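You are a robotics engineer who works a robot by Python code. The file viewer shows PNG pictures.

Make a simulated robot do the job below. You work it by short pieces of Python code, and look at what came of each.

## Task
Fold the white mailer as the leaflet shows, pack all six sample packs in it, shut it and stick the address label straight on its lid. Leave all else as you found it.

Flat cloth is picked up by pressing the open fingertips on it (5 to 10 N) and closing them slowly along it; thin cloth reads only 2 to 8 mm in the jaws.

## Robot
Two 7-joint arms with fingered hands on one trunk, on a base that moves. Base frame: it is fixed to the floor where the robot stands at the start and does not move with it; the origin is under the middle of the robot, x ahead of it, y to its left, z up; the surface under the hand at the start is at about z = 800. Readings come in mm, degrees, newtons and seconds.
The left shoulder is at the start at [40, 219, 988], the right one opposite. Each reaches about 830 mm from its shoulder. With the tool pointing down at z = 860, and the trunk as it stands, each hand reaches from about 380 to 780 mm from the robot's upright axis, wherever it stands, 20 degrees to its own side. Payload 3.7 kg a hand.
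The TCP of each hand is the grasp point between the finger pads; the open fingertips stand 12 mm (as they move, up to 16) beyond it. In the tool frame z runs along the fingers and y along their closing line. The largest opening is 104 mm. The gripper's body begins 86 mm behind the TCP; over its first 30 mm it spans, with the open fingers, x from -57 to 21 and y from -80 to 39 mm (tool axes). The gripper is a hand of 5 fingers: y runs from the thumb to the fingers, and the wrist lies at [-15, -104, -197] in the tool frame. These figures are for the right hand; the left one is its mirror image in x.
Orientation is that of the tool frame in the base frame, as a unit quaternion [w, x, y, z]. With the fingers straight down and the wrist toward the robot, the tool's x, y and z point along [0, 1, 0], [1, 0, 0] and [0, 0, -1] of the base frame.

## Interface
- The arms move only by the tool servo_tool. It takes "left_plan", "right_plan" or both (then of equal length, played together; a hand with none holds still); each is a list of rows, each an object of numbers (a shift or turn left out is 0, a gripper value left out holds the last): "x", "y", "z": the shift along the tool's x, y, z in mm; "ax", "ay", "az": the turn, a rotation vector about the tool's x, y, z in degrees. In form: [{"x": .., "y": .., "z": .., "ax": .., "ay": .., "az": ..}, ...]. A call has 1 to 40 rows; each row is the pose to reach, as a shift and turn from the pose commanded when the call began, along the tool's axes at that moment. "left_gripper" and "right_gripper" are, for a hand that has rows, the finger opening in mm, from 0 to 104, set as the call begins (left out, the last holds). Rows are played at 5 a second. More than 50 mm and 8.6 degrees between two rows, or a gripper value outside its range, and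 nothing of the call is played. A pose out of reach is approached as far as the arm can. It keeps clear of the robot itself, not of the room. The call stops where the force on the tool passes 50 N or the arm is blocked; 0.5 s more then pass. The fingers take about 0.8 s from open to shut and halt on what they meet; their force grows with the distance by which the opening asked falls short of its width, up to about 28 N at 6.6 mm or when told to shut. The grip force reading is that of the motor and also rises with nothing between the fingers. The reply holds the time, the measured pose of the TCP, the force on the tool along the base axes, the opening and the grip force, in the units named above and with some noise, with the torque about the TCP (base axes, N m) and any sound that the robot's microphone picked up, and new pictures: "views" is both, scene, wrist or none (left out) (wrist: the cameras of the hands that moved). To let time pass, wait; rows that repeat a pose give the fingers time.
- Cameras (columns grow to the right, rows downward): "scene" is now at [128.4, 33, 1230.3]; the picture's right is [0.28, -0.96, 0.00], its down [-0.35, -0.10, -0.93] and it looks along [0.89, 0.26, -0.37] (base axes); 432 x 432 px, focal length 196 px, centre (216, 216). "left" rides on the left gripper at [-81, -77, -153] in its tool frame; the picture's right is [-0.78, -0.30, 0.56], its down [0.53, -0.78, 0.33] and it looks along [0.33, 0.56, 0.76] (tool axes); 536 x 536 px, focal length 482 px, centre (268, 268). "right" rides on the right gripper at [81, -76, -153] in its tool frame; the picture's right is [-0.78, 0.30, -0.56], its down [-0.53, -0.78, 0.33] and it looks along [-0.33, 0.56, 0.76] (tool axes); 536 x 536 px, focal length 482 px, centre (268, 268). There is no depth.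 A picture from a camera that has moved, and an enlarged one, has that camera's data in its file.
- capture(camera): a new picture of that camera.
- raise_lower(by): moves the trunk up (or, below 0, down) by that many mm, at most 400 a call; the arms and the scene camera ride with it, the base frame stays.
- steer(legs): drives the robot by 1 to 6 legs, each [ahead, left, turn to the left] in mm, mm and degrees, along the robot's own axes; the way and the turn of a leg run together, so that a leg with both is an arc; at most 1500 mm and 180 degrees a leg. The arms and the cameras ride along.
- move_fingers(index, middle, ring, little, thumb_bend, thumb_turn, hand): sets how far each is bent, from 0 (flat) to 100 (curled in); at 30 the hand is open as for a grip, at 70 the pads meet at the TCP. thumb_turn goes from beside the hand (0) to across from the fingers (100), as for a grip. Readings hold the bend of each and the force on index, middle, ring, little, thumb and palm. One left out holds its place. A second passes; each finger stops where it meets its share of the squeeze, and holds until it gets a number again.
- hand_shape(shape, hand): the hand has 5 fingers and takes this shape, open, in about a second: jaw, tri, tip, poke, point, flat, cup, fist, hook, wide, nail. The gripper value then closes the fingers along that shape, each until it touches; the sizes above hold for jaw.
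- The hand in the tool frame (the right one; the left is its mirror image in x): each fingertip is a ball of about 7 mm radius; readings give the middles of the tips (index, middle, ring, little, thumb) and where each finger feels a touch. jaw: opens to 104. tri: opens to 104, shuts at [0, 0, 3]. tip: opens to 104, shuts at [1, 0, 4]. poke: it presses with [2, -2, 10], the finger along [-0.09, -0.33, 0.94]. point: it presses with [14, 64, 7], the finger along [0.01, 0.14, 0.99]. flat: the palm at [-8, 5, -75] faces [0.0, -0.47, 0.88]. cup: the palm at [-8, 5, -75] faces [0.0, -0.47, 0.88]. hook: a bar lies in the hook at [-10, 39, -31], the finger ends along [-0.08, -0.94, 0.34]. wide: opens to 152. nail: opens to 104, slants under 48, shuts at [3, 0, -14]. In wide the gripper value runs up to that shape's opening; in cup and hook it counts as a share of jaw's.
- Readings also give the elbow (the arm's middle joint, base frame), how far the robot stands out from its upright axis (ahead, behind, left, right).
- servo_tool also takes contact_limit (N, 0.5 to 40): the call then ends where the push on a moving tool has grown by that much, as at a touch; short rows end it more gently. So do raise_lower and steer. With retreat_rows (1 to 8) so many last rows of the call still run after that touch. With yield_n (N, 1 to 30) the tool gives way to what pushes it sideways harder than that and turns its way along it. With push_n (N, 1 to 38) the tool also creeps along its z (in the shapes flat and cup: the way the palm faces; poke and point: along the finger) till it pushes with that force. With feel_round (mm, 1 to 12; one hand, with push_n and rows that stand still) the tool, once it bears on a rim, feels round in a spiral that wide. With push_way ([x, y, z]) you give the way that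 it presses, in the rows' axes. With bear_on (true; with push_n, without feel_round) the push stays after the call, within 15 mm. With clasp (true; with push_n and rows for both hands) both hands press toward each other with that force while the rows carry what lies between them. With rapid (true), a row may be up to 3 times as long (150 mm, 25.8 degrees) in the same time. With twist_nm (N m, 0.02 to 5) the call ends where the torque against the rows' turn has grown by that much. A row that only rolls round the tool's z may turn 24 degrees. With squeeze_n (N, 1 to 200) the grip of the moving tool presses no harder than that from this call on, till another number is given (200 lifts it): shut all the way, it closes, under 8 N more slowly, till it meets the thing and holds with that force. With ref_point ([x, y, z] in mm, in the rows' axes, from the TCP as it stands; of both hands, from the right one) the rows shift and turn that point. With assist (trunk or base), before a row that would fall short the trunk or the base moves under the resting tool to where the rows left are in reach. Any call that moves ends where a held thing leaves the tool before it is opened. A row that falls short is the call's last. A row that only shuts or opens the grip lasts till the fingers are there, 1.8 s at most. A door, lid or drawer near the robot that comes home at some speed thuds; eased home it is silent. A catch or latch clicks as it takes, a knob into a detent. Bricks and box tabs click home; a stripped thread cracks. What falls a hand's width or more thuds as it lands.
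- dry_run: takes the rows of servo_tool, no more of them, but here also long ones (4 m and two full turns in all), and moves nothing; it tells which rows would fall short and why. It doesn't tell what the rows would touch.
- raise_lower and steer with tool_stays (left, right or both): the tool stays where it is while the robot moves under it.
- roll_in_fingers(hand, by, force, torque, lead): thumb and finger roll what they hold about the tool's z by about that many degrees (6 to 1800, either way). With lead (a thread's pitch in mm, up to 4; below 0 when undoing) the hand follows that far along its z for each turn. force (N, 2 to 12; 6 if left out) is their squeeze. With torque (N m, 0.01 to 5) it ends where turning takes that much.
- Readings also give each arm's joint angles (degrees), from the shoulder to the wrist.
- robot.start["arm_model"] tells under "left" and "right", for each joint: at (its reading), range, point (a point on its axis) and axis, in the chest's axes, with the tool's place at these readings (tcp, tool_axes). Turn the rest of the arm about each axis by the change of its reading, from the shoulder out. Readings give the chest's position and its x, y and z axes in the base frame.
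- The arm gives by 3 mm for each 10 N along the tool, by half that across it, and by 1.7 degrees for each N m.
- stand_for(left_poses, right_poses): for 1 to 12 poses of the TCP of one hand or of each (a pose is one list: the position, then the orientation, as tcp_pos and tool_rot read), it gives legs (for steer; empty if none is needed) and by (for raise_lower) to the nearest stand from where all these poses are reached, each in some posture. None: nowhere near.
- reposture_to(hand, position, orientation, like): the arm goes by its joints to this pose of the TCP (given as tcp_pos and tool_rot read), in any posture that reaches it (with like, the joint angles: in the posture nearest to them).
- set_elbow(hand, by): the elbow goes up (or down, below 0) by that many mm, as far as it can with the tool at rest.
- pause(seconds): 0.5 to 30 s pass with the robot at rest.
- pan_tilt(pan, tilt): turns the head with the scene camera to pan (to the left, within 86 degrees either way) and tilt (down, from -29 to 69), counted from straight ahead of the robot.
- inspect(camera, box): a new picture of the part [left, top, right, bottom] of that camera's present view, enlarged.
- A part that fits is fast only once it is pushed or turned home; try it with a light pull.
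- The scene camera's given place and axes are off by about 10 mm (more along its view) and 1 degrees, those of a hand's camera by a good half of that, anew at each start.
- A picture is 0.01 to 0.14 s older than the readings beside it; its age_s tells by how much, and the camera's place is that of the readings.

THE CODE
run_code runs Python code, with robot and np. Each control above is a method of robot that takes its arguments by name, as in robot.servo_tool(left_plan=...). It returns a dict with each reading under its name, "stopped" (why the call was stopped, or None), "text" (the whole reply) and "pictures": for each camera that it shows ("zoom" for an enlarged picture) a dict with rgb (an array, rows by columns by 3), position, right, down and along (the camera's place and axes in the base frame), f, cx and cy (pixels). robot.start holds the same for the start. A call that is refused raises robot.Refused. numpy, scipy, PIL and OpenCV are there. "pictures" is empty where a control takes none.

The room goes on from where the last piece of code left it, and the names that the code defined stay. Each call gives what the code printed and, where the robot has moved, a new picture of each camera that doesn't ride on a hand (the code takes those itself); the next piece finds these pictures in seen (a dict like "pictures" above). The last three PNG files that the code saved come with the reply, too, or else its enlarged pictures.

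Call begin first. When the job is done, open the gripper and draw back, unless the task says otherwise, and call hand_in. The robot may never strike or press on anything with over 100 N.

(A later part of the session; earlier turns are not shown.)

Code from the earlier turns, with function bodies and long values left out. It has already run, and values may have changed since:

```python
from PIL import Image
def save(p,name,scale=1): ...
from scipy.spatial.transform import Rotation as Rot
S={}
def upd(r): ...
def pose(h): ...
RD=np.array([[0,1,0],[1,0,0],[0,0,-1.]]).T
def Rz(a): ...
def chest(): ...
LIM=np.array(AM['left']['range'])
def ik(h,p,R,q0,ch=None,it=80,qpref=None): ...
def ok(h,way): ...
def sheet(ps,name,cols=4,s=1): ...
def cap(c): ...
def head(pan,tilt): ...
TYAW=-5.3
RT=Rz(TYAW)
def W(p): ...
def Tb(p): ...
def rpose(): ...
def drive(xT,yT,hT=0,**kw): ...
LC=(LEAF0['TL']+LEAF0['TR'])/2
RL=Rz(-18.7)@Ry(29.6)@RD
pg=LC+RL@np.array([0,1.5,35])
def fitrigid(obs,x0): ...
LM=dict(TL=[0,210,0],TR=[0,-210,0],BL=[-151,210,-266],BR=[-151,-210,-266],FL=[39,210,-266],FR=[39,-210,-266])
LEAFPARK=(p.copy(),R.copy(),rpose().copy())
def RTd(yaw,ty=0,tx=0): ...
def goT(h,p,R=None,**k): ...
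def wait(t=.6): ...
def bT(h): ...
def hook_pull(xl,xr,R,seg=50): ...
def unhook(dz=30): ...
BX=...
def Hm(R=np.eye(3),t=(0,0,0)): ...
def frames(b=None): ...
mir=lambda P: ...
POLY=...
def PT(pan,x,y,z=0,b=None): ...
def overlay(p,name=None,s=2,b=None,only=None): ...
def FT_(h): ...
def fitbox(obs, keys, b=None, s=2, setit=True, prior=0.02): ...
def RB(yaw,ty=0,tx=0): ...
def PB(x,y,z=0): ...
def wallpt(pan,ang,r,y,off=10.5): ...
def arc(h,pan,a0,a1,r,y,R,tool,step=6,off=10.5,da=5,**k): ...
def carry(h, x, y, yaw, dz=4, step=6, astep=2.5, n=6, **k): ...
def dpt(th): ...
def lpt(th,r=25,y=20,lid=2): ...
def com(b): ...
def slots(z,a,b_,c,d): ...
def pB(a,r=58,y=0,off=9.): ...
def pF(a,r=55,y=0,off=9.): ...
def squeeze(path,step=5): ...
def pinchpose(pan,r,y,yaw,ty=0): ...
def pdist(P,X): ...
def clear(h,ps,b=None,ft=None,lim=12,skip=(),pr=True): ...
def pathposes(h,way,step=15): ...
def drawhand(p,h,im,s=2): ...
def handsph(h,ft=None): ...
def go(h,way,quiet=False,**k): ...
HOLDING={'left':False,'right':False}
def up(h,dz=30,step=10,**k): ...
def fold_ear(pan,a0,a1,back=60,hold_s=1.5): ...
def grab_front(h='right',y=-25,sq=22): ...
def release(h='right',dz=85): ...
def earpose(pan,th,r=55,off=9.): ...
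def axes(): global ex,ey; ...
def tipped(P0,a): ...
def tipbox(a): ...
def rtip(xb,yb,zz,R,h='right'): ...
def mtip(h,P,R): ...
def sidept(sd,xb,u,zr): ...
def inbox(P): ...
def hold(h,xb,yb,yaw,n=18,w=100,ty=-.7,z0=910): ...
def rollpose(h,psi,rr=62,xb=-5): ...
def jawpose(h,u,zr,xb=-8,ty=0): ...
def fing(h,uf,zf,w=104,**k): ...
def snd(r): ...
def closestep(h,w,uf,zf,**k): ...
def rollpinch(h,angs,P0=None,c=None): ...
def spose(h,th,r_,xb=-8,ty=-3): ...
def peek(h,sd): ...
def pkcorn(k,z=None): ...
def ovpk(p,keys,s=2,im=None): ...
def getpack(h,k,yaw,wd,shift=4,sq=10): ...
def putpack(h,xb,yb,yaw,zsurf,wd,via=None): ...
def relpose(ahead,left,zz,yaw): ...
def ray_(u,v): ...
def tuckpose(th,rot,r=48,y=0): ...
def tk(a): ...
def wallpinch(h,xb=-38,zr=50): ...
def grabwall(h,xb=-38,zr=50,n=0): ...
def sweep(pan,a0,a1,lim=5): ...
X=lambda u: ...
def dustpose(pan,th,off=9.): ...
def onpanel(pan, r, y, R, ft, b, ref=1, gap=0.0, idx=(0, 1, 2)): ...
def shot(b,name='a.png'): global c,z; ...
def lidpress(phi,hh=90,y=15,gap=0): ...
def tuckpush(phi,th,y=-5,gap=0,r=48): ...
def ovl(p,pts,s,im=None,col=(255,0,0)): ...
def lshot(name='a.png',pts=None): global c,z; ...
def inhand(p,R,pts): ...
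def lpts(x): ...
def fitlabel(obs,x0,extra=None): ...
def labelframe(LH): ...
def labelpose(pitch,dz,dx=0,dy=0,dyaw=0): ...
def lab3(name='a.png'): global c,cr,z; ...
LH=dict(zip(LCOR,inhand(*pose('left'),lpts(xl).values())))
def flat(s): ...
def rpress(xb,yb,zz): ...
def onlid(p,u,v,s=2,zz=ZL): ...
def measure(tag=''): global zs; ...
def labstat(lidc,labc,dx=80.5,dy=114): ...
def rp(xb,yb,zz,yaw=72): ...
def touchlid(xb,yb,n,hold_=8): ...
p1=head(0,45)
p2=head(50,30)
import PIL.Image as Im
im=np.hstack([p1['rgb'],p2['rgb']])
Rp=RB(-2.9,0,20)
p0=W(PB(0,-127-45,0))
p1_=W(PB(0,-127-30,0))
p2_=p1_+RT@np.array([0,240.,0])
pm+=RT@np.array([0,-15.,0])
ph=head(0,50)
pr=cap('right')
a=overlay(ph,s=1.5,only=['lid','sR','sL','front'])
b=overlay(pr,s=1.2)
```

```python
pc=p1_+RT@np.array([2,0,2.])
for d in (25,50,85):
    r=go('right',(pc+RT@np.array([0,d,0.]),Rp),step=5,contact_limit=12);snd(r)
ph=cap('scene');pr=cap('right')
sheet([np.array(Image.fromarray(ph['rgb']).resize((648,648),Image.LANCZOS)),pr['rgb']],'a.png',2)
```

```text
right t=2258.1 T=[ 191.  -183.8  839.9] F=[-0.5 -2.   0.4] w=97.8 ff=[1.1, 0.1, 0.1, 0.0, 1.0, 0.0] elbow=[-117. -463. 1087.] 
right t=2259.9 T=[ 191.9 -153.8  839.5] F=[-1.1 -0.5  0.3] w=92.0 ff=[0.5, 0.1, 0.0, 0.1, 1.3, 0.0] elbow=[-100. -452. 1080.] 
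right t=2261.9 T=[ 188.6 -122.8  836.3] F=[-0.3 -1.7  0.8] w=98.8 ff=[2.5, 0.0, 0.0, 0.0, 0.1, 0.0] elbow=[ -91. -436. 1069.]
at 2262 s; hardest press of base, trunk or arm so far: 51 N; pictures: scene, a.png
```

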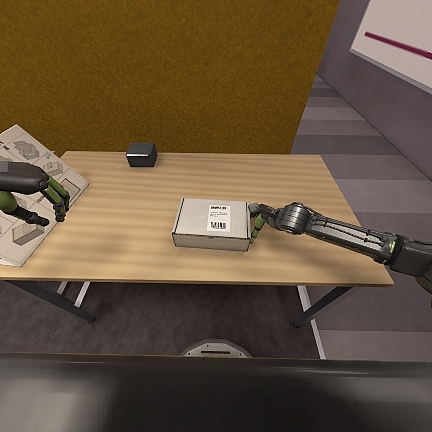

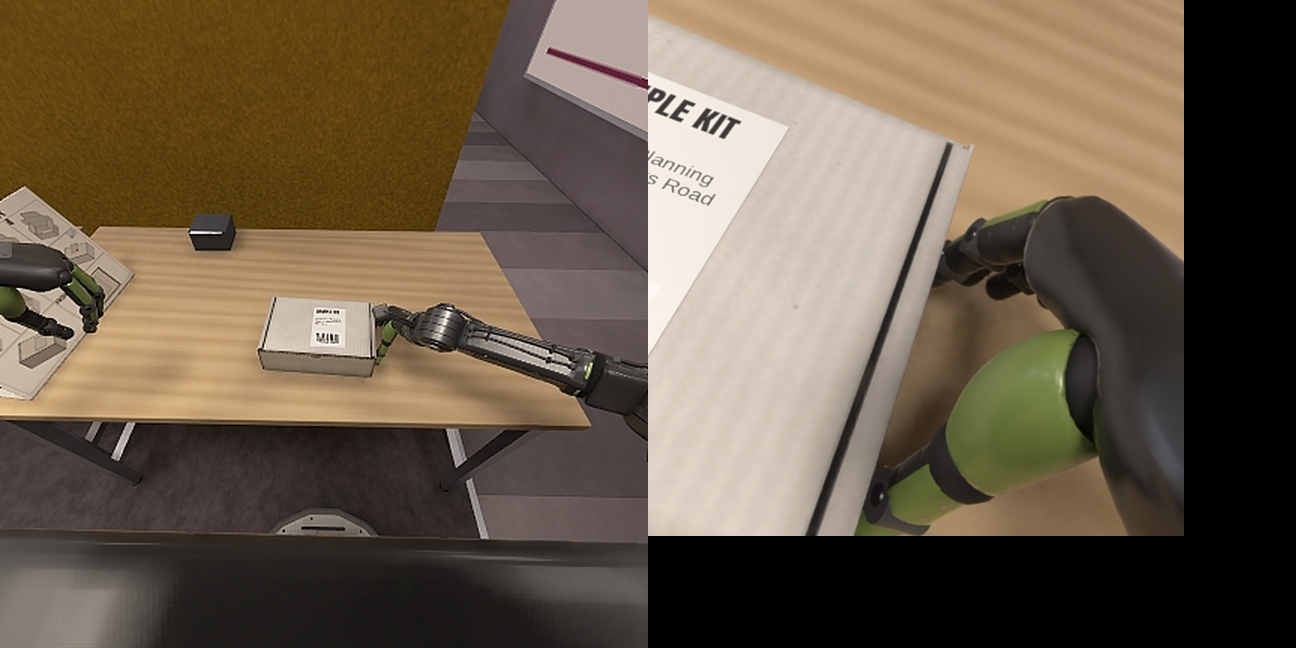

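```python
Rp2=RTd(-2.9,0,20)
for d,R_ in ((150,RTd(-4.2,0,20)),(215,Rp2)):
    r=go('right',(pc+RT@np.array([3,d,0.]),R_),step=5,contact_limit=12);snd(r)
ph=cap('scene');pr=cap('right')
sheet([np.array(Image.fromarray(ph['rgb']).resize((648,648),Image.LANCZOS)),pr['rgb']],'a.png',2)
```

```text
right t=2265.2 T=[193.5 -54.7 839.3] F=[-0.4 -2.1 -0.2] w=98.3 ff=[0.7, 0.1, 0.0, 0.0, 1.0, 0.0] elbow=[ -57. -384. 1055.] 
right t=2268.3 T=[194.1   9.8 836.7] F=[ 0.3 -1.3  0.1] w=93.4 ff=[1.4, 0.0, 0.0, 0.0, 0.1, 0.1] elbow=[ -36. -336. 1043.]
at 2269 s; hardest press of base, trunk or arm so far: 51 N; pictures: scene, a.png
```

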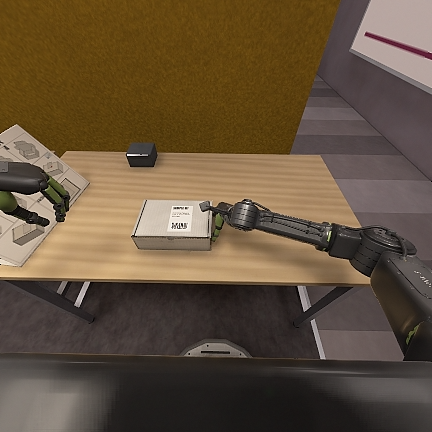

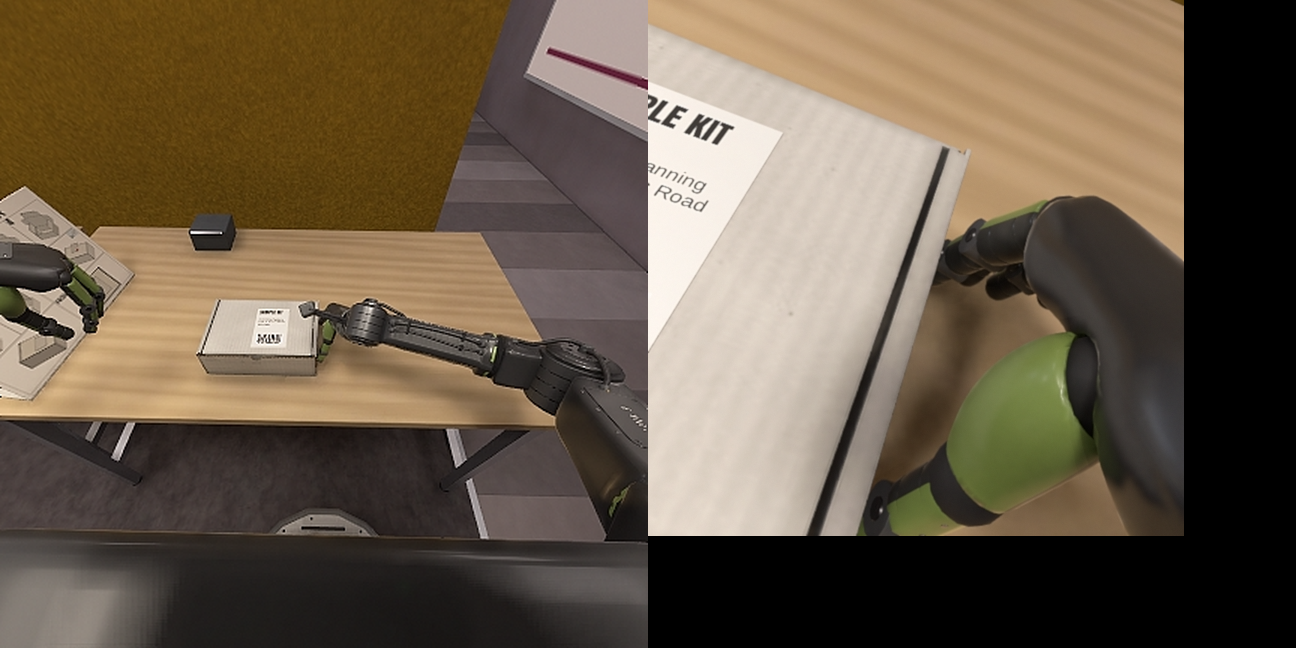

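```python
goT('right',[194,-30,845],Rp2,step=10)
goT('right',[194,-250,860],Rp2,step=30)
drive(-328,215)
print(bT('right'),bT('left'))
ph=head(0,50)
BX.update(x=200,y=147,yaw=0);axes()
save(overlay(ph,s=2,only=['lid','sR','sL','F']),'a.png')
```

```text
right t=2272.8 T=[192.1 -30.5 844.4] F=[ 0.9  0.3 -0.1] w=94.6 ff=[0.0, 0.0, 0.0, 0.0, 0.0, 0.0] elbow=[ -49. -367. 1053.] 
right t=2275.8 T=[ 196.3 -250.1  860.3] F=[-0.3 -0.2  0.4] w=94.6 ff=[0.1, 0.1, 0.0, 0.0, 0.0, 0.0] elbow=[-145. -495. 1114.] 
robot T [-329.3  215.2] 0.2 None [603.0, 322.0, 604.0, 558.0]
right t=2278.4 T=[197.8 -33.7 860.2] F=[0.6 1.1 0.2] w=94.6 ff=[0.0, 0.1, 0.0, 0.1, 0.0, 0.0] elbow=[-140. -277. 1116.]  left t=2278.4 T=[  -0.2  544.2 1101.4] F=[0.2 0.7 0.1] w=11.2 ff=[0.1, 0.1, 0.1, 0.0, 0.0, 0.0] elbow=[-307.  749. 1224.]
at 2280 s; hardest press of base, trunk or arm so far: 51 N; pictures: scene, a.png
```

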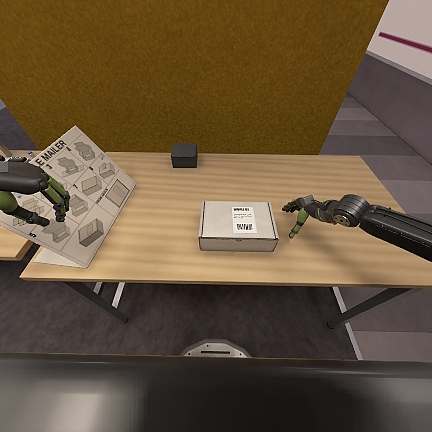

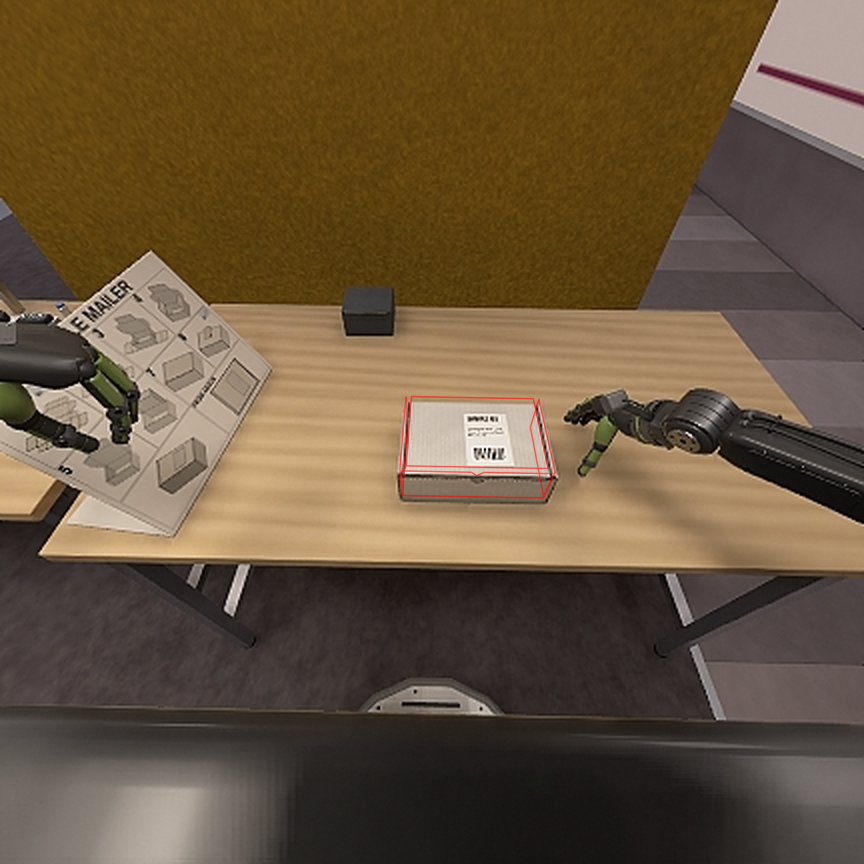

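```python
goT('right',[191,-15,838],Rp2,step=10)
for y in (20,90,160,226):
    r=goT('right',[192,y,838],Rp2,step=5,contact_limit=12);snd(r)
pr=cap('right')
goT('right',[192,190,845],Rp2,step=8)
goT('right',[192,120,1000],Rp2,step=25)
ph=cap('scene')
BX.update(x=192,y=362,yaw=0);axes()
sheet([overlay(ph,s=2,only=['lid','sR','sL','F']),pr['rgb']],'a.png',2,0.9)
```

```text
right t=2283.5 T=[190.3 -14.5 838.4] F=[ 1.2 -0.1 -0.4] w=94.6 ff=[0.0, 0.0, 0.1, 0.0, 0.0, 0.0] elbow=[-140. -272. 1101.] 
right t=2285.6 T=[191.3  18.5 837.6] F=[-0.1 -2.3  0.3] w=94.0 ff=[0.9, 0.0, 0.0, 0.1, 1.1, 0.0] elbow=[-121. -255. 1088.] 
right t=2289.4 T=[194.1  90.5 839.1] F=[ 0.1 -1.6  0.6] w=94.6 ff=[0.6, 0.1, 0.1, 0.0, 1.4, 0.1] elbow=[ -90. -216. 1065.] 
right t=2293.0 T=[191.1 162.6 838.8] F=[-0.  -1.9  0.6] w=93.4 ff=[0.6, 0.0, 0.0, 0.0, 1.1, 0.0] elbow=[ -62. -167. 1049.] 
right t=2297.1 T=[193.2 225.1 836.8] F=[ 0.5 -0.5  0.5] w=93.0 ff=[0.8, 0.0, 0.1, 0.0, 0.5, 0.0] elbow=[ -38. -116. 1036.] 
right t=2299.2 T=[192.4 189.2 844.1] F=[-0.3 -0.3  0. ] w=95.0 ff=[0.0, 0.0, 0.1, 0.2, 0.1, 0.1] elbow=[ -48. -149. 1044.] 
right t=2301.3 T=[ 190.8  123.8 1002. ] F=[0.1 0.  0.5] w=95.0 ff=[0.1, 0.0, 0.0, 0.0, 0.0, 0.0] elbow=[ -54. -210. 1125.]
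at 2302 s; hardest press of base, trunk or arm so far: 51 N; pictures: scene, a.png
```

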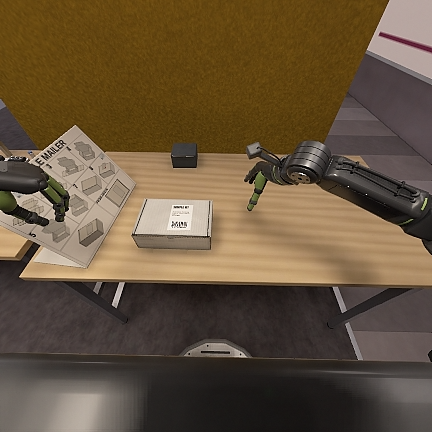

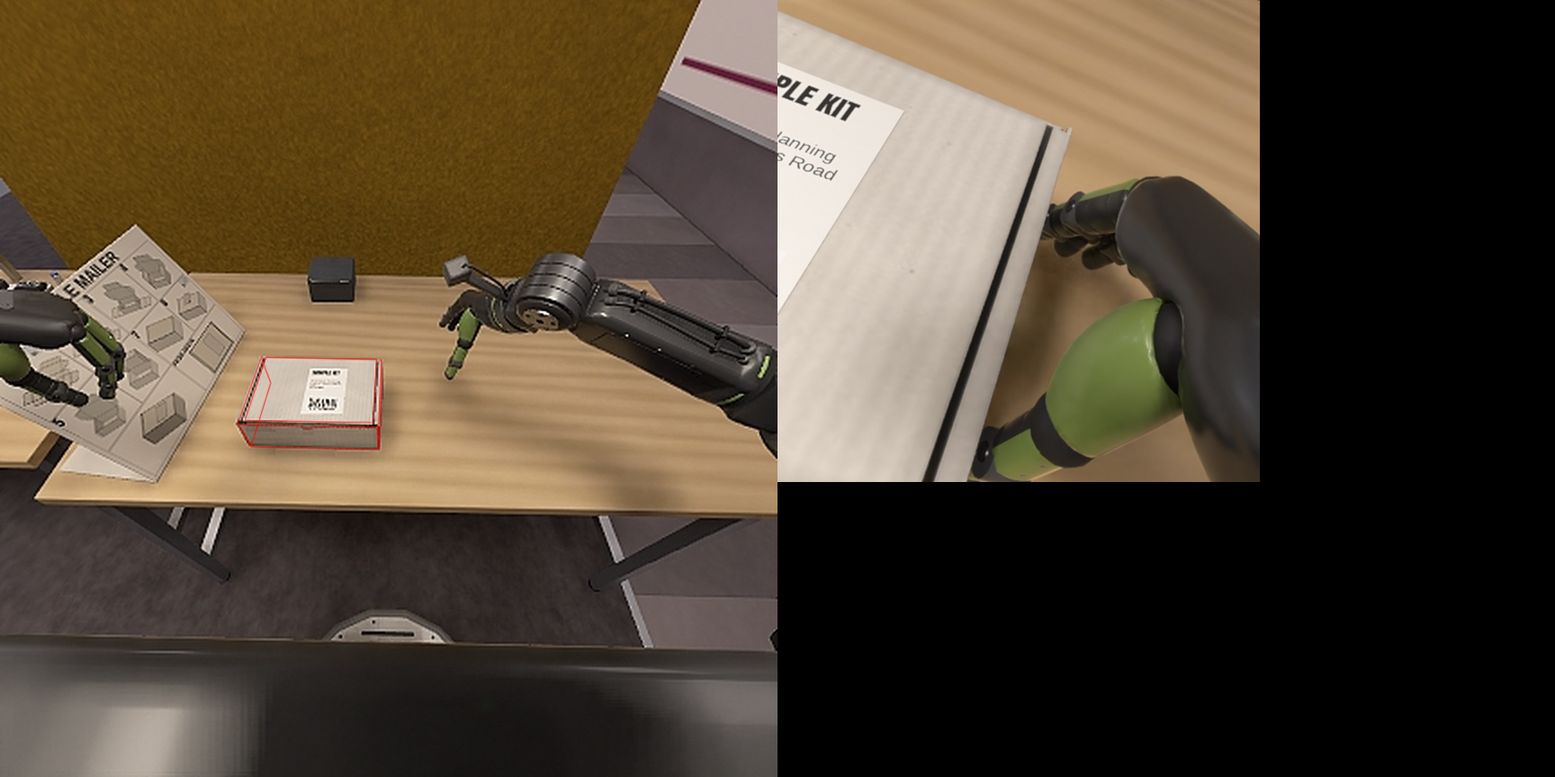

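```python
print(S['trunk travel left (down, up)'],S['chest position'])
print(LEAFPARK); print(pg,RL); print(LM)
Rpk=LEAFPARK[1]
print((RT.T@Rpk).round(3), Tb(LEAFPARK[0]))
print((RT.T@RL).round(3),Tb(pg))
print(S['left_joint angles'],S['right_joint angles'],LIM)
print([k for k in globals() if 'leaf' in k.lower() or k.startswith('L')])
```

```text
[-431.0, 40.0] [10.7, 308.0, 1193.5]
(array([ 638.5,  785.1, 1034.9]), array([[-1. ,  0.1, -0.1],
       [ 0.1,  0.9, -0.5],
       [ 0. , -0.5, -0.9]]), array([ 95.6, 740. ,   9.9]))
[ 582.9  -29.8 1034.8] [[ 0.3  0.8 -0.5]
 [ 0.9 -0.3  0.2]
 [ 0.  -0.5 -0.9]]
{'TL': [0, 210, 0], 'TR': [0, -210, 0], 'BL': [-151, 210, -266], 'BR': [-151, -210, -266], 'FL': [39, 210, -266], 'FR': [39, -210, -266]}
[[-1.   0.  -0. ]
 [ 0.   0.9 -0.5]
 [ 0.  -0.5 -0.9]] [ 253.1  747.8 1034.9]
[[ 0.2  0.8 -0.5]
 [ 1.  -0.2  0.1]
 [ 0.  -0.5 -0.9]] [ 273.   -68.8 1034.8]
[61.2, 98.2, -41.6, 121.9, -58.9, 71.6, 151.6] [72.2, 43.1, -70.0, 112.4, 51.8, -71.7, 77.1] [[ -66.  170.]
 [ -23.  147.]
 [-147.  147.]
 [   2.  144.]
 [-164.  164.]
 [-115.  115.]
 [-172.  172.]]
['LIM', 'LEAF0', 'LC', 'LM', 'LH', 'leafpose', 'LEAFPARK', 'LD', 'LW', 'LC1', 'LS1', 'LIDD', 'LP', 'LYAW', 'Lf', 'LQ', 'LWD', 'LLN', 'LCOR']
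at 2302 s; hardest press of base, trunk or arm so far: 51 N; pictures: none, as the robot has not moved
```

```python
print(LH)
c0,C0=chest();x,y,hd=rpose();print(Rz(-hd)@(c0-np.array([x,y,0])),(Rz(-hd)@C0).round(3))
def chestat(xT,yT,hT,z):
    h_=TYAW+hT
    off=Rz(-hd)@(c0-np.array([x,y,0]));off[2]=0
    b=W([xT,yT,0]);return (b+Rz(h_)@off+[0,0,z],Rz(h_)@Rz(-hd)@C0)
q=np.array(S['right_joint angles'])
ch=chestat(-283,653,15,1228)
for dz in (0,50,100,150,215,240):
    q,e,m,el=ik('right',LEAFPARK[0]+[0,0,dz],Rpk,q,ch=ch);print(dz,q.round(),round(e,1),round(m),Tb(el).round())
for yaw in (85,65,45,25,5,-2):
    q,e,m,el=ik('right',W([215,700,1250]),RTd(yaw,29.6),q,ch=ch);print('yaw',yaw,q.round(),round(e,1),round(m),Tb(el).round())
ch=chestat(-250,110,0,1228)
for dz in (215,150,100,50,0):
    q,e,m,el=ik('right',pg+[0,0,dz],RL,q,ch=ch);print(dz,q.round(),round(e,1),round(m),Tb(el).round())
```

```text
{'FL': array([ 41.6,  -5.7, -11.7]), 'FR': array([-34.2,   2.5, -13.3]), 'BR': array([-37. ,  -1.3, 100. ]), 'BL': array([ 38.8,  -9.5, 101.6])}
[   1.3   -0.5 1193.5] [[ 1.  0.  0.]
 [-0.  1.  0.]
 [-0. -0.  1.]]
0 [ 92.  10. -88.  60.  94. -87. -25.] 0.0 28 [ 127.  497. 1240.]
50 [ 98.   9. -88.  57.  99. -90. -25.] 0.0 25 [ 124.  501. 1272.]
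100 [103.   7. -88.  53. 103. -94. -27.] 0.0 21 [ 116.  509. 1302.]
150 [108.   4. -88.  46. 106. -99. -30.] 0.0 16 [ 105.  523. 1329.]
215 [ 114.   -3.  -86.   29.  105. -107.  -38.] 0.0 8 [  81.  559. 1359.]
240 [ 117.  -12.  -80.   11.   97. -111.  -47.] 0.0 4 [  55.  601. 1368.]
yaw 85 [ 118.   14.  -91.   61.  114. -101.  -20.] 0.0 14 [  95.  464. 1375.]
yaw 65 [ 119.   15.  -92.   61.  112. -100.   -1.] 0.0 15 [  94.  459. 1377.]
yaw 45 [ 119.   16.  -93.   63.  111. -100.   19.] 0.0 15 [  92.  452. 1380.]
yaw 25 [ 121.   17.  -95.   65.  110. -100.   38.] 0.0 15 [  90.  445. 1384.]
yaw 5 [ 122.   18.  -97.   66.  110. -101.   58.] 0.0 14 [  87.  439. 1389.]
yaw -2 [ 123.   18.  -98.   67.  111. -101.   65.] 0.0 14 [  86.  437. 1391.]
215 [ 121.   26.  -99.   62.  107. -103.   48.] 0.0 12 [  42. -235. 1378.]
150 [115.  31. -98.  72. 102. -97.  53.] 0.0 18 [  47. -258. 1344.]
100 [109.  33. -97.  77.  98. -93.  56.] 0.0 22 [  52. -270. 1316.]
50 [103.  35. -95.  80.  93. -90.  58.] 0.0 25 [  55. -277. 1286.]
0 [ 96.  36. -93.  82.  88. -87.  59.] 0.0 28 [  58. -281. 1254.]
at 2302 s; hardest press of base, trunk or arm so far: 51 N; pictures: none, as the robot has not moved
```

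```python
r=upd(robot.raise_lower(by=35));print(S['chest position'],r['stopped'])
pl,Rl=pose('left')
wl=(pl+RT@np.array([-30,-20,40.]),Rl)
print(ok('left',wl))
wr=relpose(380,-300,1150,55)
print(ok('right',wr))
go('left',wl,step=20);go('right',wr,step=30,astep=6)
ph=head(60,35);save(ph,'a.png',2)
print(S['stands out'])
```

```text
[11.4, 308.5, 1229.3] None
True
True
left t=2306.9 T=[ -32.8  522.8 1175.5] F=[-0.1 -1.   0. ] w=11.2 ff=[0.0, 0.0, 0.0, 0.0, 0.0, 0.0] elbow=[-318.  748. 1263.] 
right t=2310.4 T=[  54.7  -83.1 1151.1] F=[-0.6 -0.1  0. ] w=95.0 ff=[0.0, 0.0, 0.1, 0.1, 0.1, 0.0] elbow=[-225. -314. 1229.] 
[460.0, 293.0, 604.0, 598.0]
at 2313 s; hardest press of base, trunk or arm so far: 51 N; pictures: scene, a.png
```

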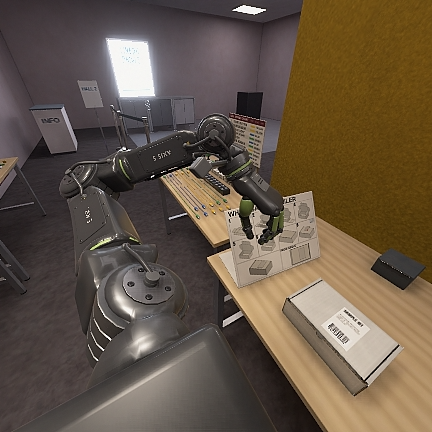

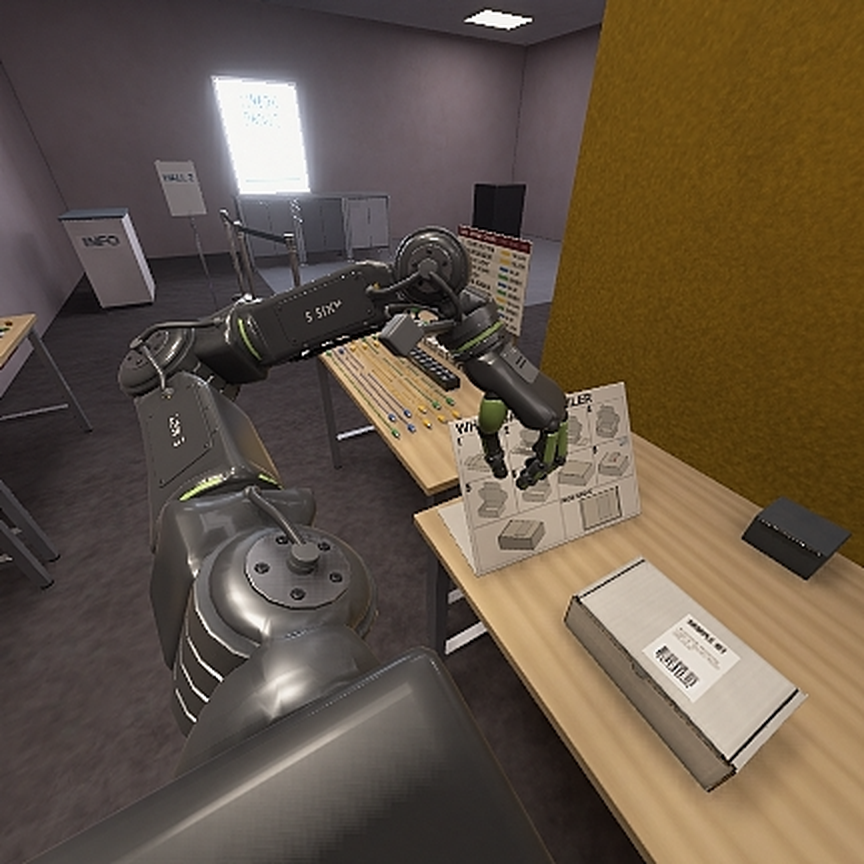

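```python
obs=[(ph,LM['TL'],(450/2,422/2)),(ph,LM['TR'],(623/2,382/2)),(ph,LM['BL'],(477/2,573/2)),(ph,LM['BR'],(641/2,513/2))]
x0=np.r_[W([257,766,1066]),0,0,np.radians(TYAW+85)]
pL,RLf,res=fitrigid(obs,x0);print(Tb(pL),Rot.from_matrix(RT.T@RLf).as_euler('ZYX',degrees=True),res)
phA=ph;obsA=obs
drive(-320,640)
drive(-286,650,15)
print(bT('left'),bT('right'))
ph=head(0,38);save(ph,'a.png',3)
```

```text
[ 271.8  777.5 1052.3] [82.6  0.2 -0.9] 0.37022368525191496
robot T [-315.8  627. ] -1.0 None [460.0, 293.0, 602.0, 601.0]
robot T [-281.3  648.9] 14.9 None [461.0, 292.0, 604.0, 598.0]
left t=2320.2 T=[ -76.8 1024.8 1175.6] F=[-0.3 -0.8 -0.7] w=11.2 ff=[0.0, 0.0, 0.1, 0.0, 0.1, 0.0] elbow=[-411. 1168. 1261.]  right t=2320.2 T=[ 160.7  461.9 1150.9] F=[-0.3 -0.1  0.2] w=95.0 ff=[0.0, 0.0, 0.1, 0.1, 0.0, 0.1] elbow=[ -46.  166. 1230.]
at 2323 s; hardest press of base, trunk or arm so far: 51 N; pictures: scene, a.png
```

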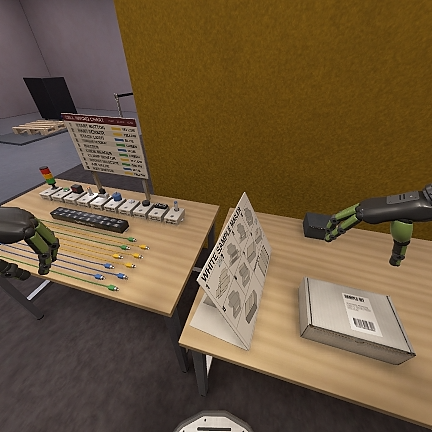

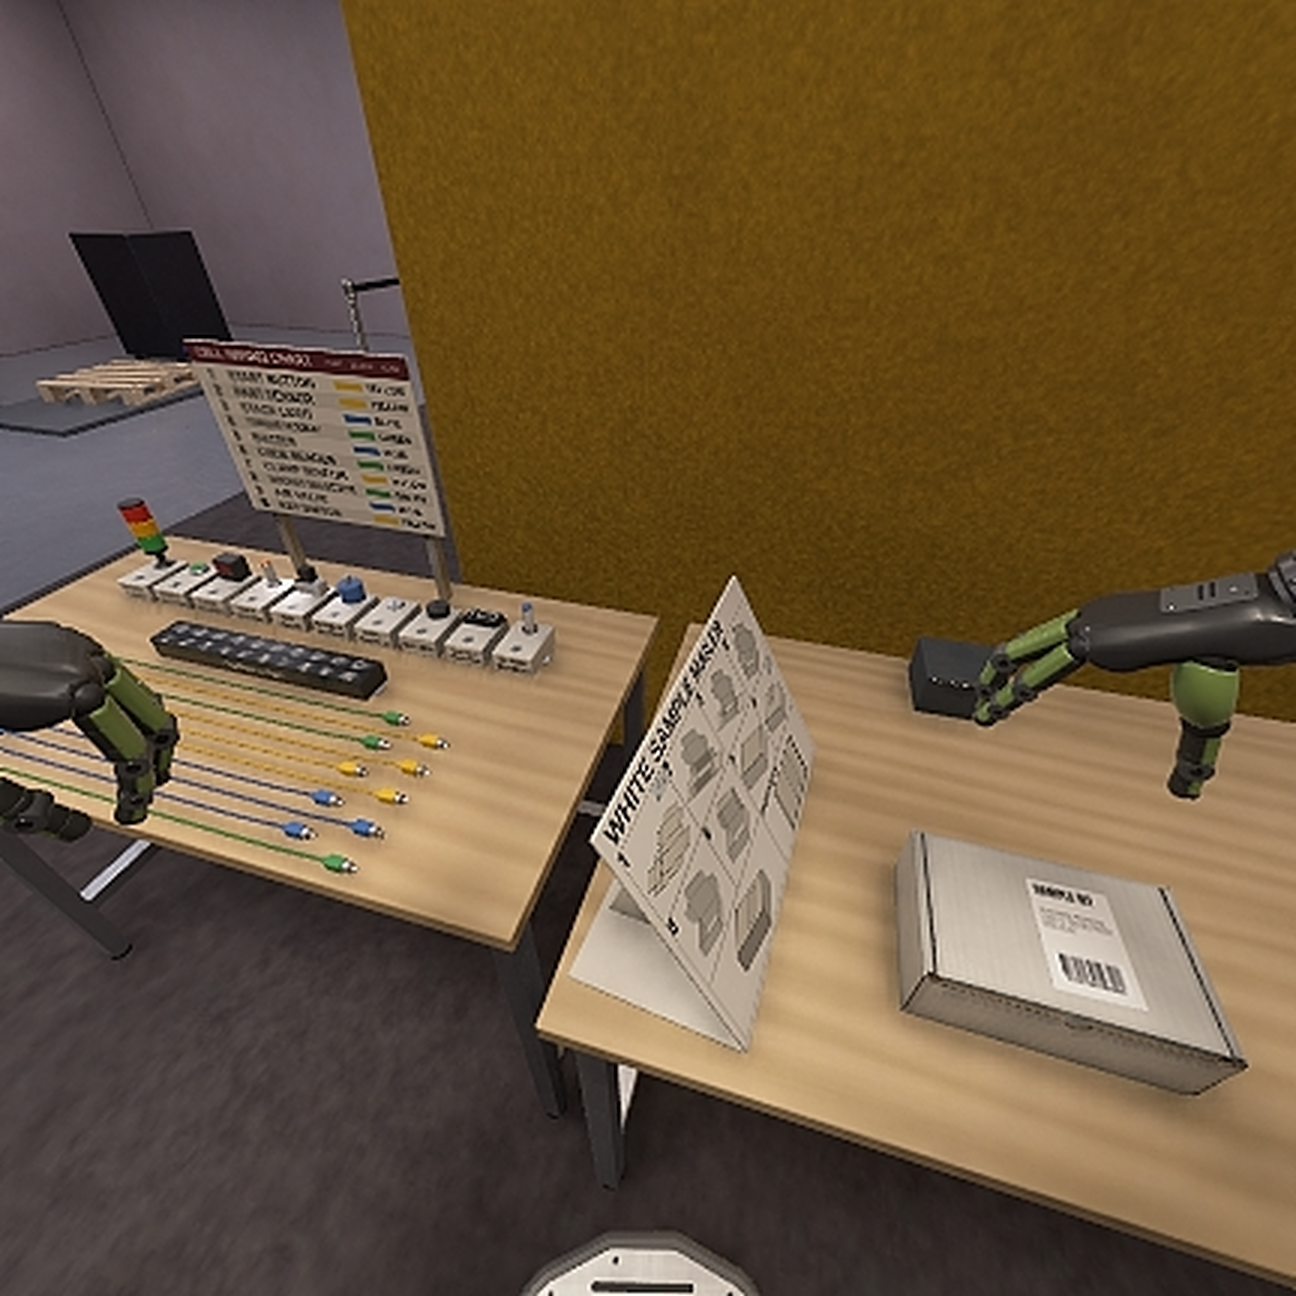

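```python
obsB=[(ph,LM['TL'],(590/3,841/3)),(ph,LM['TR'],(734/3,576/3)),(ph,LM['BL'],(748/3,1050/3)),(ph,LM['BR'],(816/3,748/3)),(ph,LM['FL'],(569/3,977/3))]
for o in (obsB,obsA+obsB):
    pL,RLf,res=fitrigid(o,x0);print(Tb(pL),Rot.from_matrix(RT.T@RLf).as_euler('ZYX',degrees=True),res)
np.set_printoptions(precision=2)
print(Rot.from_matrix(RT.T@Rpk@RD.T).as_euler('ZYX',degrees=True), Rot.from_matrix(RT.T@RL@RD.T).as_euler('ZYX',degrees=True))
print('orig grip rel top centre',Rz(18.7)@(pg-LC))
np.set_printoptions(precision=1)
```

```text
[ 260.8  765.  1061.1] [84.1  0.3 -0.3] 0.7801192836247424
[ 260.1  765.1 1064.1] [84.1  0.  -0.1] 2.2977118818155304
[89.63 29.38  0.53] [-13.4  29.6   0. ]
orig grip rel top centre [-15.98  -0.   -31.17]
at 2323 s; hardest press of base, trunk or arm so far: 51 N; pictures: none, as the robot has not moved
```

```python
Rg=RTd(84.1,29.6)
pgr=W([260.3,765,1066])+RT@Rz(84.1)@np.array([-16,0,-31.2])
zg=Rg[:,2]
pa=pgr-zg*75
way=[(W([230,620,1170]),RTd(78,15)),(pa+[0,0,40],Rg),(pa,Rg)]
print(Tb(pa),ok('right',way+[(pgr,Rg)]))
q=np.array(S['right_joint angles'])
for P,R_ in way+[(pgr,Rg)]:
    q,e,m,el=ik('right',P,R_,q);print(q.round(),round(e,1),round(m),Tb(el).round())
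```

```text
[ 262.5  785.9 1100. ] True
[104.  40. -82.  87. 106. -86. -13.] 0.0 29 [  95.  327. 1294.]
[102.  -6. -84.  32.  96. -96. -30.] 0.0 17 [  92.  574. 1297.]
[ 98.  -3. -85.  38.  95. -93. -27.] 0.0 20 [ 101.  561. 1275.]
[ 92.   8. -87.  56.  92. -87. -22.] 0.0 28 [ 121.  504. 1239.]
at 2325 s; hardest press of base, trunk or arm so far: 51 N; pictures: scene
```

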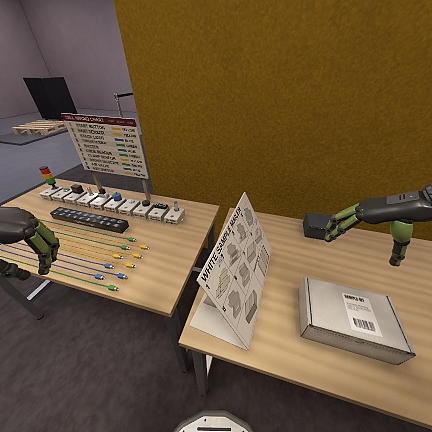

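```python
go('right',way,grip=60,step=25,astep=5,hold=1)
pr=cap('right');ph=cap('scene')
pts=[Tb(pL+RLf@np.array(LM[k])) for k in ('TL','TR','BR','BL')]
sheet([ovl(ph,pts,1.7),ovl(pr,[Tb(pL+RLf@np.array(m)) for m in ([0,100,0],[0,-100,0],[-75,-100,-133],[-75,100,-133])],1.37)],'a.png',2)
print(S['right_joint angles'],S['right_fingertips'])
```

```text
right t=2331.6 T=[ 261.9  785.3 1099.7] F=[-0.   0.1 -0.4] w=60.5 ff=[0.0, 0.0, 0.0, 0.1, 0.0, 0.0] elbow=[ 109.  554. 1273.] 
[97.7, -1.0, -83.9, 41.9, 94.0, -93.0, -25.5] [[6.2, 37.6, 3.1], [-10.5, 36.4, 3.9], [-28.0, 38.4, 0.0], [-41.8, 40.3, -11.4], [0.9, -38.3, 2.9]]
at 2332 s; hardest press of base, trunk or arm so far: 51 N; pictures: scene, a.png
```

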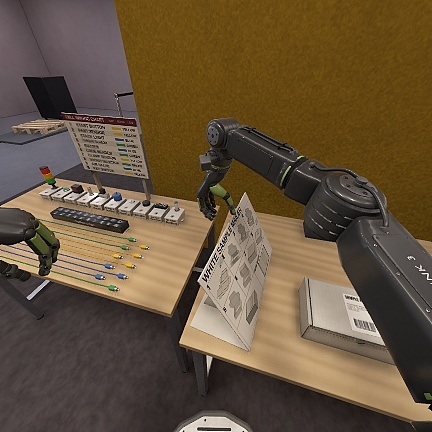

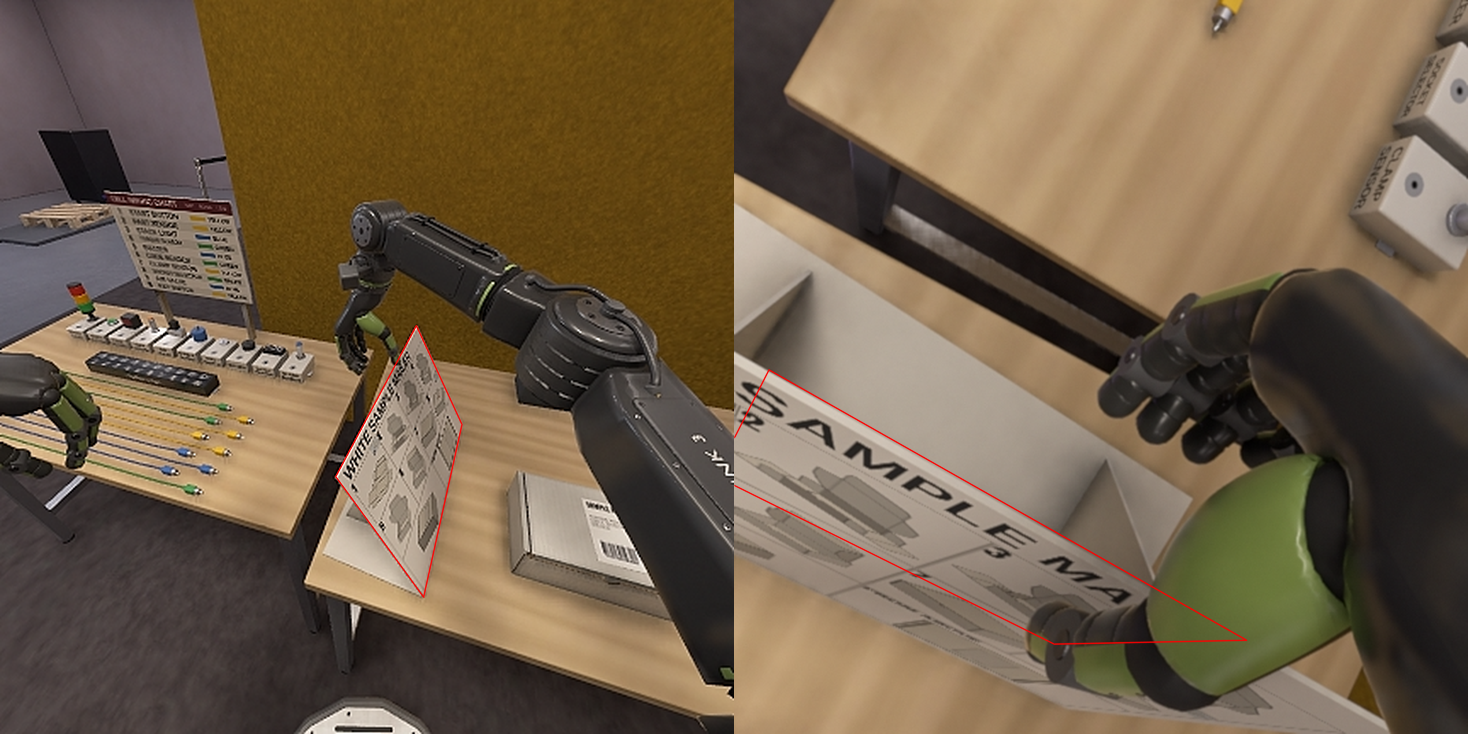

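```python
r=go('right',(pgr,Rg),step=8,contact_limit=3,hold=1);print(bT('right'))
assert not r['stopped']
for g in (40,24,14):
    go('right',(pgr,Rg),grip=g,hold=2,squeeze_n=200)
go('right',(pgr,Rg),grip=0,hold=4,squeeze_n=200)
print(S['right_fingertips'],S['right_finger_force'],S['right_touch'])
pr=cap('right');ph=cap('scene')
sheet([ovl(ph,pts,1.7),ovl(pr,[Tb(pL+RLf@np.array(m)) for m in ([0,100,0],[0,-100,0],[-75,-100,-133],[-75,100,-133])],1.37)],'a.png',2)
```

```text
right t=2335.1 T=[ 259.3  749.3 1036.1] F=[ 0.6 -0.2  0. ] w=60.5 ff=[0.0, 0.0, 0.0, 0.0, 0.0, 0.0] elbow=[ 124.  499. 1237.] 
right t=2335.1 T=[ 259.3  749.3 1036.1] F=[ 0.6 -0.2  0. ] w=60.5 ff=[0.0, 0.0, 0.0, 0.0, 0.0, 0.0] elbow=[ 124.  499. 1237.] 
right t=2336.1 T=[ 258.3  749.2 1034. ] F=[ 0.  -0.1 -0.5] w=39.3 ff=[0.0, 0.1, 0.0, 0.0, 0.0, 0.0] elbow=[ 123.  498. 1235.] 
right t=2337.2 T=[ 258.9  750.5 1036.5] F=[ 0.5 -0.5 -0.2] w=25.2 ff=[0.1, 0.0, 0.0, 0.1, 0.0, 0.1] elbow=[ 123.  499. 1238.] 
right t=2338.3 T=[ 259.2  748.2 1033.2] F=[ 0.4  0.  -0.8] w=13.8 ff=[0.0, 0.0, 0.0, 0.0, 0.1, 0.0] elbow=[ 124.  497. 1239.] 
right t=2339.9 T=[ 258.3  748.  1035.6] F=[ 1.1 -0.2  1.2] w=0.9 ff=[15.5, 5.4, 3.4, 1.5, 25.4, 0.0] elbow=[ 125.  500. 1239.] 
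[[8.3, 4.5, 3.1], [-11.3, 5.6, 2.5], [-27.7, 4.6, -0.4], [-42.4, 3.8, -12.0], [1.5, -5.5, 2.2]] 27.7 [[7.5, 0.6, 2.3], [-11.1, 0.9, 1.9], [-26.4, -0.6, 0.0], [-40.9, 0.6, -12.9], [0.8, -2.8, 1.5]]
at 2340 s; hardest press of base, trunk or arm so far: 51 N; pictures: scene, a.png
```

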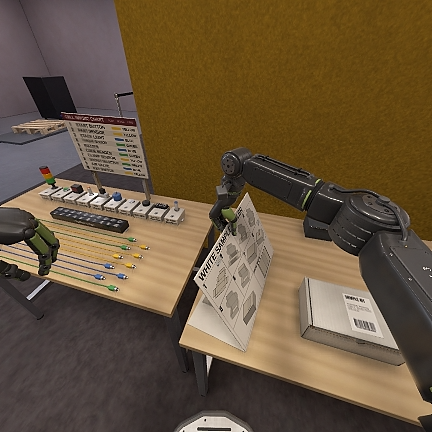

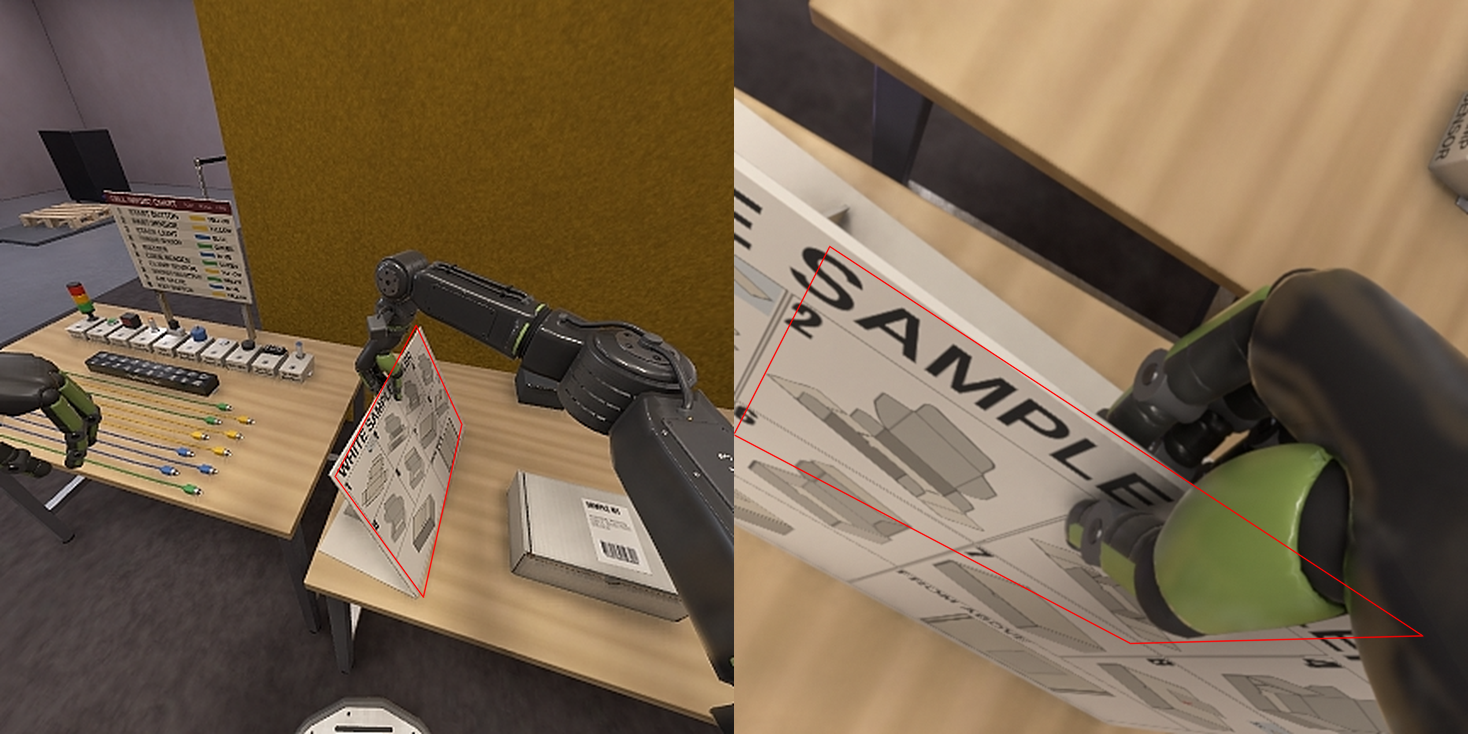

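```python
HOLDING['right']=True
go('right',(pgr+[0,0,25],Rg),step=4)
go('right',(pgr+[0,0,80],Rg),step=6,hold=3)
print(S['right_fingertips'],S['right_finger_force'],S['right_touch'],S['right_wrist_torque'])
pr=cap('right');ph=cap('scene')
save(ph,'a.png',3);save(pr,'b.png')
```

```text
right t=2341.6 T=[ 260.2  750.1 1059.2] F=[-1.  -0.8 -3.3] w=0.9 ff=[17.2, 5.2, 2.5, 0.0, 23.8, 0.1] elbow=[ 122.  503. 1252.] 
right t=2344.3 T=[ 258.7  748.5 1115.8] F=[ 0.6 -0.4 -2.7] w=1.0 ff=[16.4, 5.9, 1.9, 0.0, 23.2, 0.0] elbow=[ 117.  509. 1280.] 
[[5.1, 7.2, 2.8], [-11.3, 5.6, 2.5], [-27.9, 2.6, 0.9], [-42.2, 3.1, -13.1], [1.4, -6.0, 2.2]] 28.0 [[5.5, 3.2, 4.1], [-11.5, 0.2, 2.6], [-27.0, -1.4, -0.3], None, [-0.1, -0.9, 1.1]] [0.11, 0.03, -0.02]
at 2344 s; hardest press of base, trunk or arm so far: 51 N; pictures: scene, a.png, b.png
```

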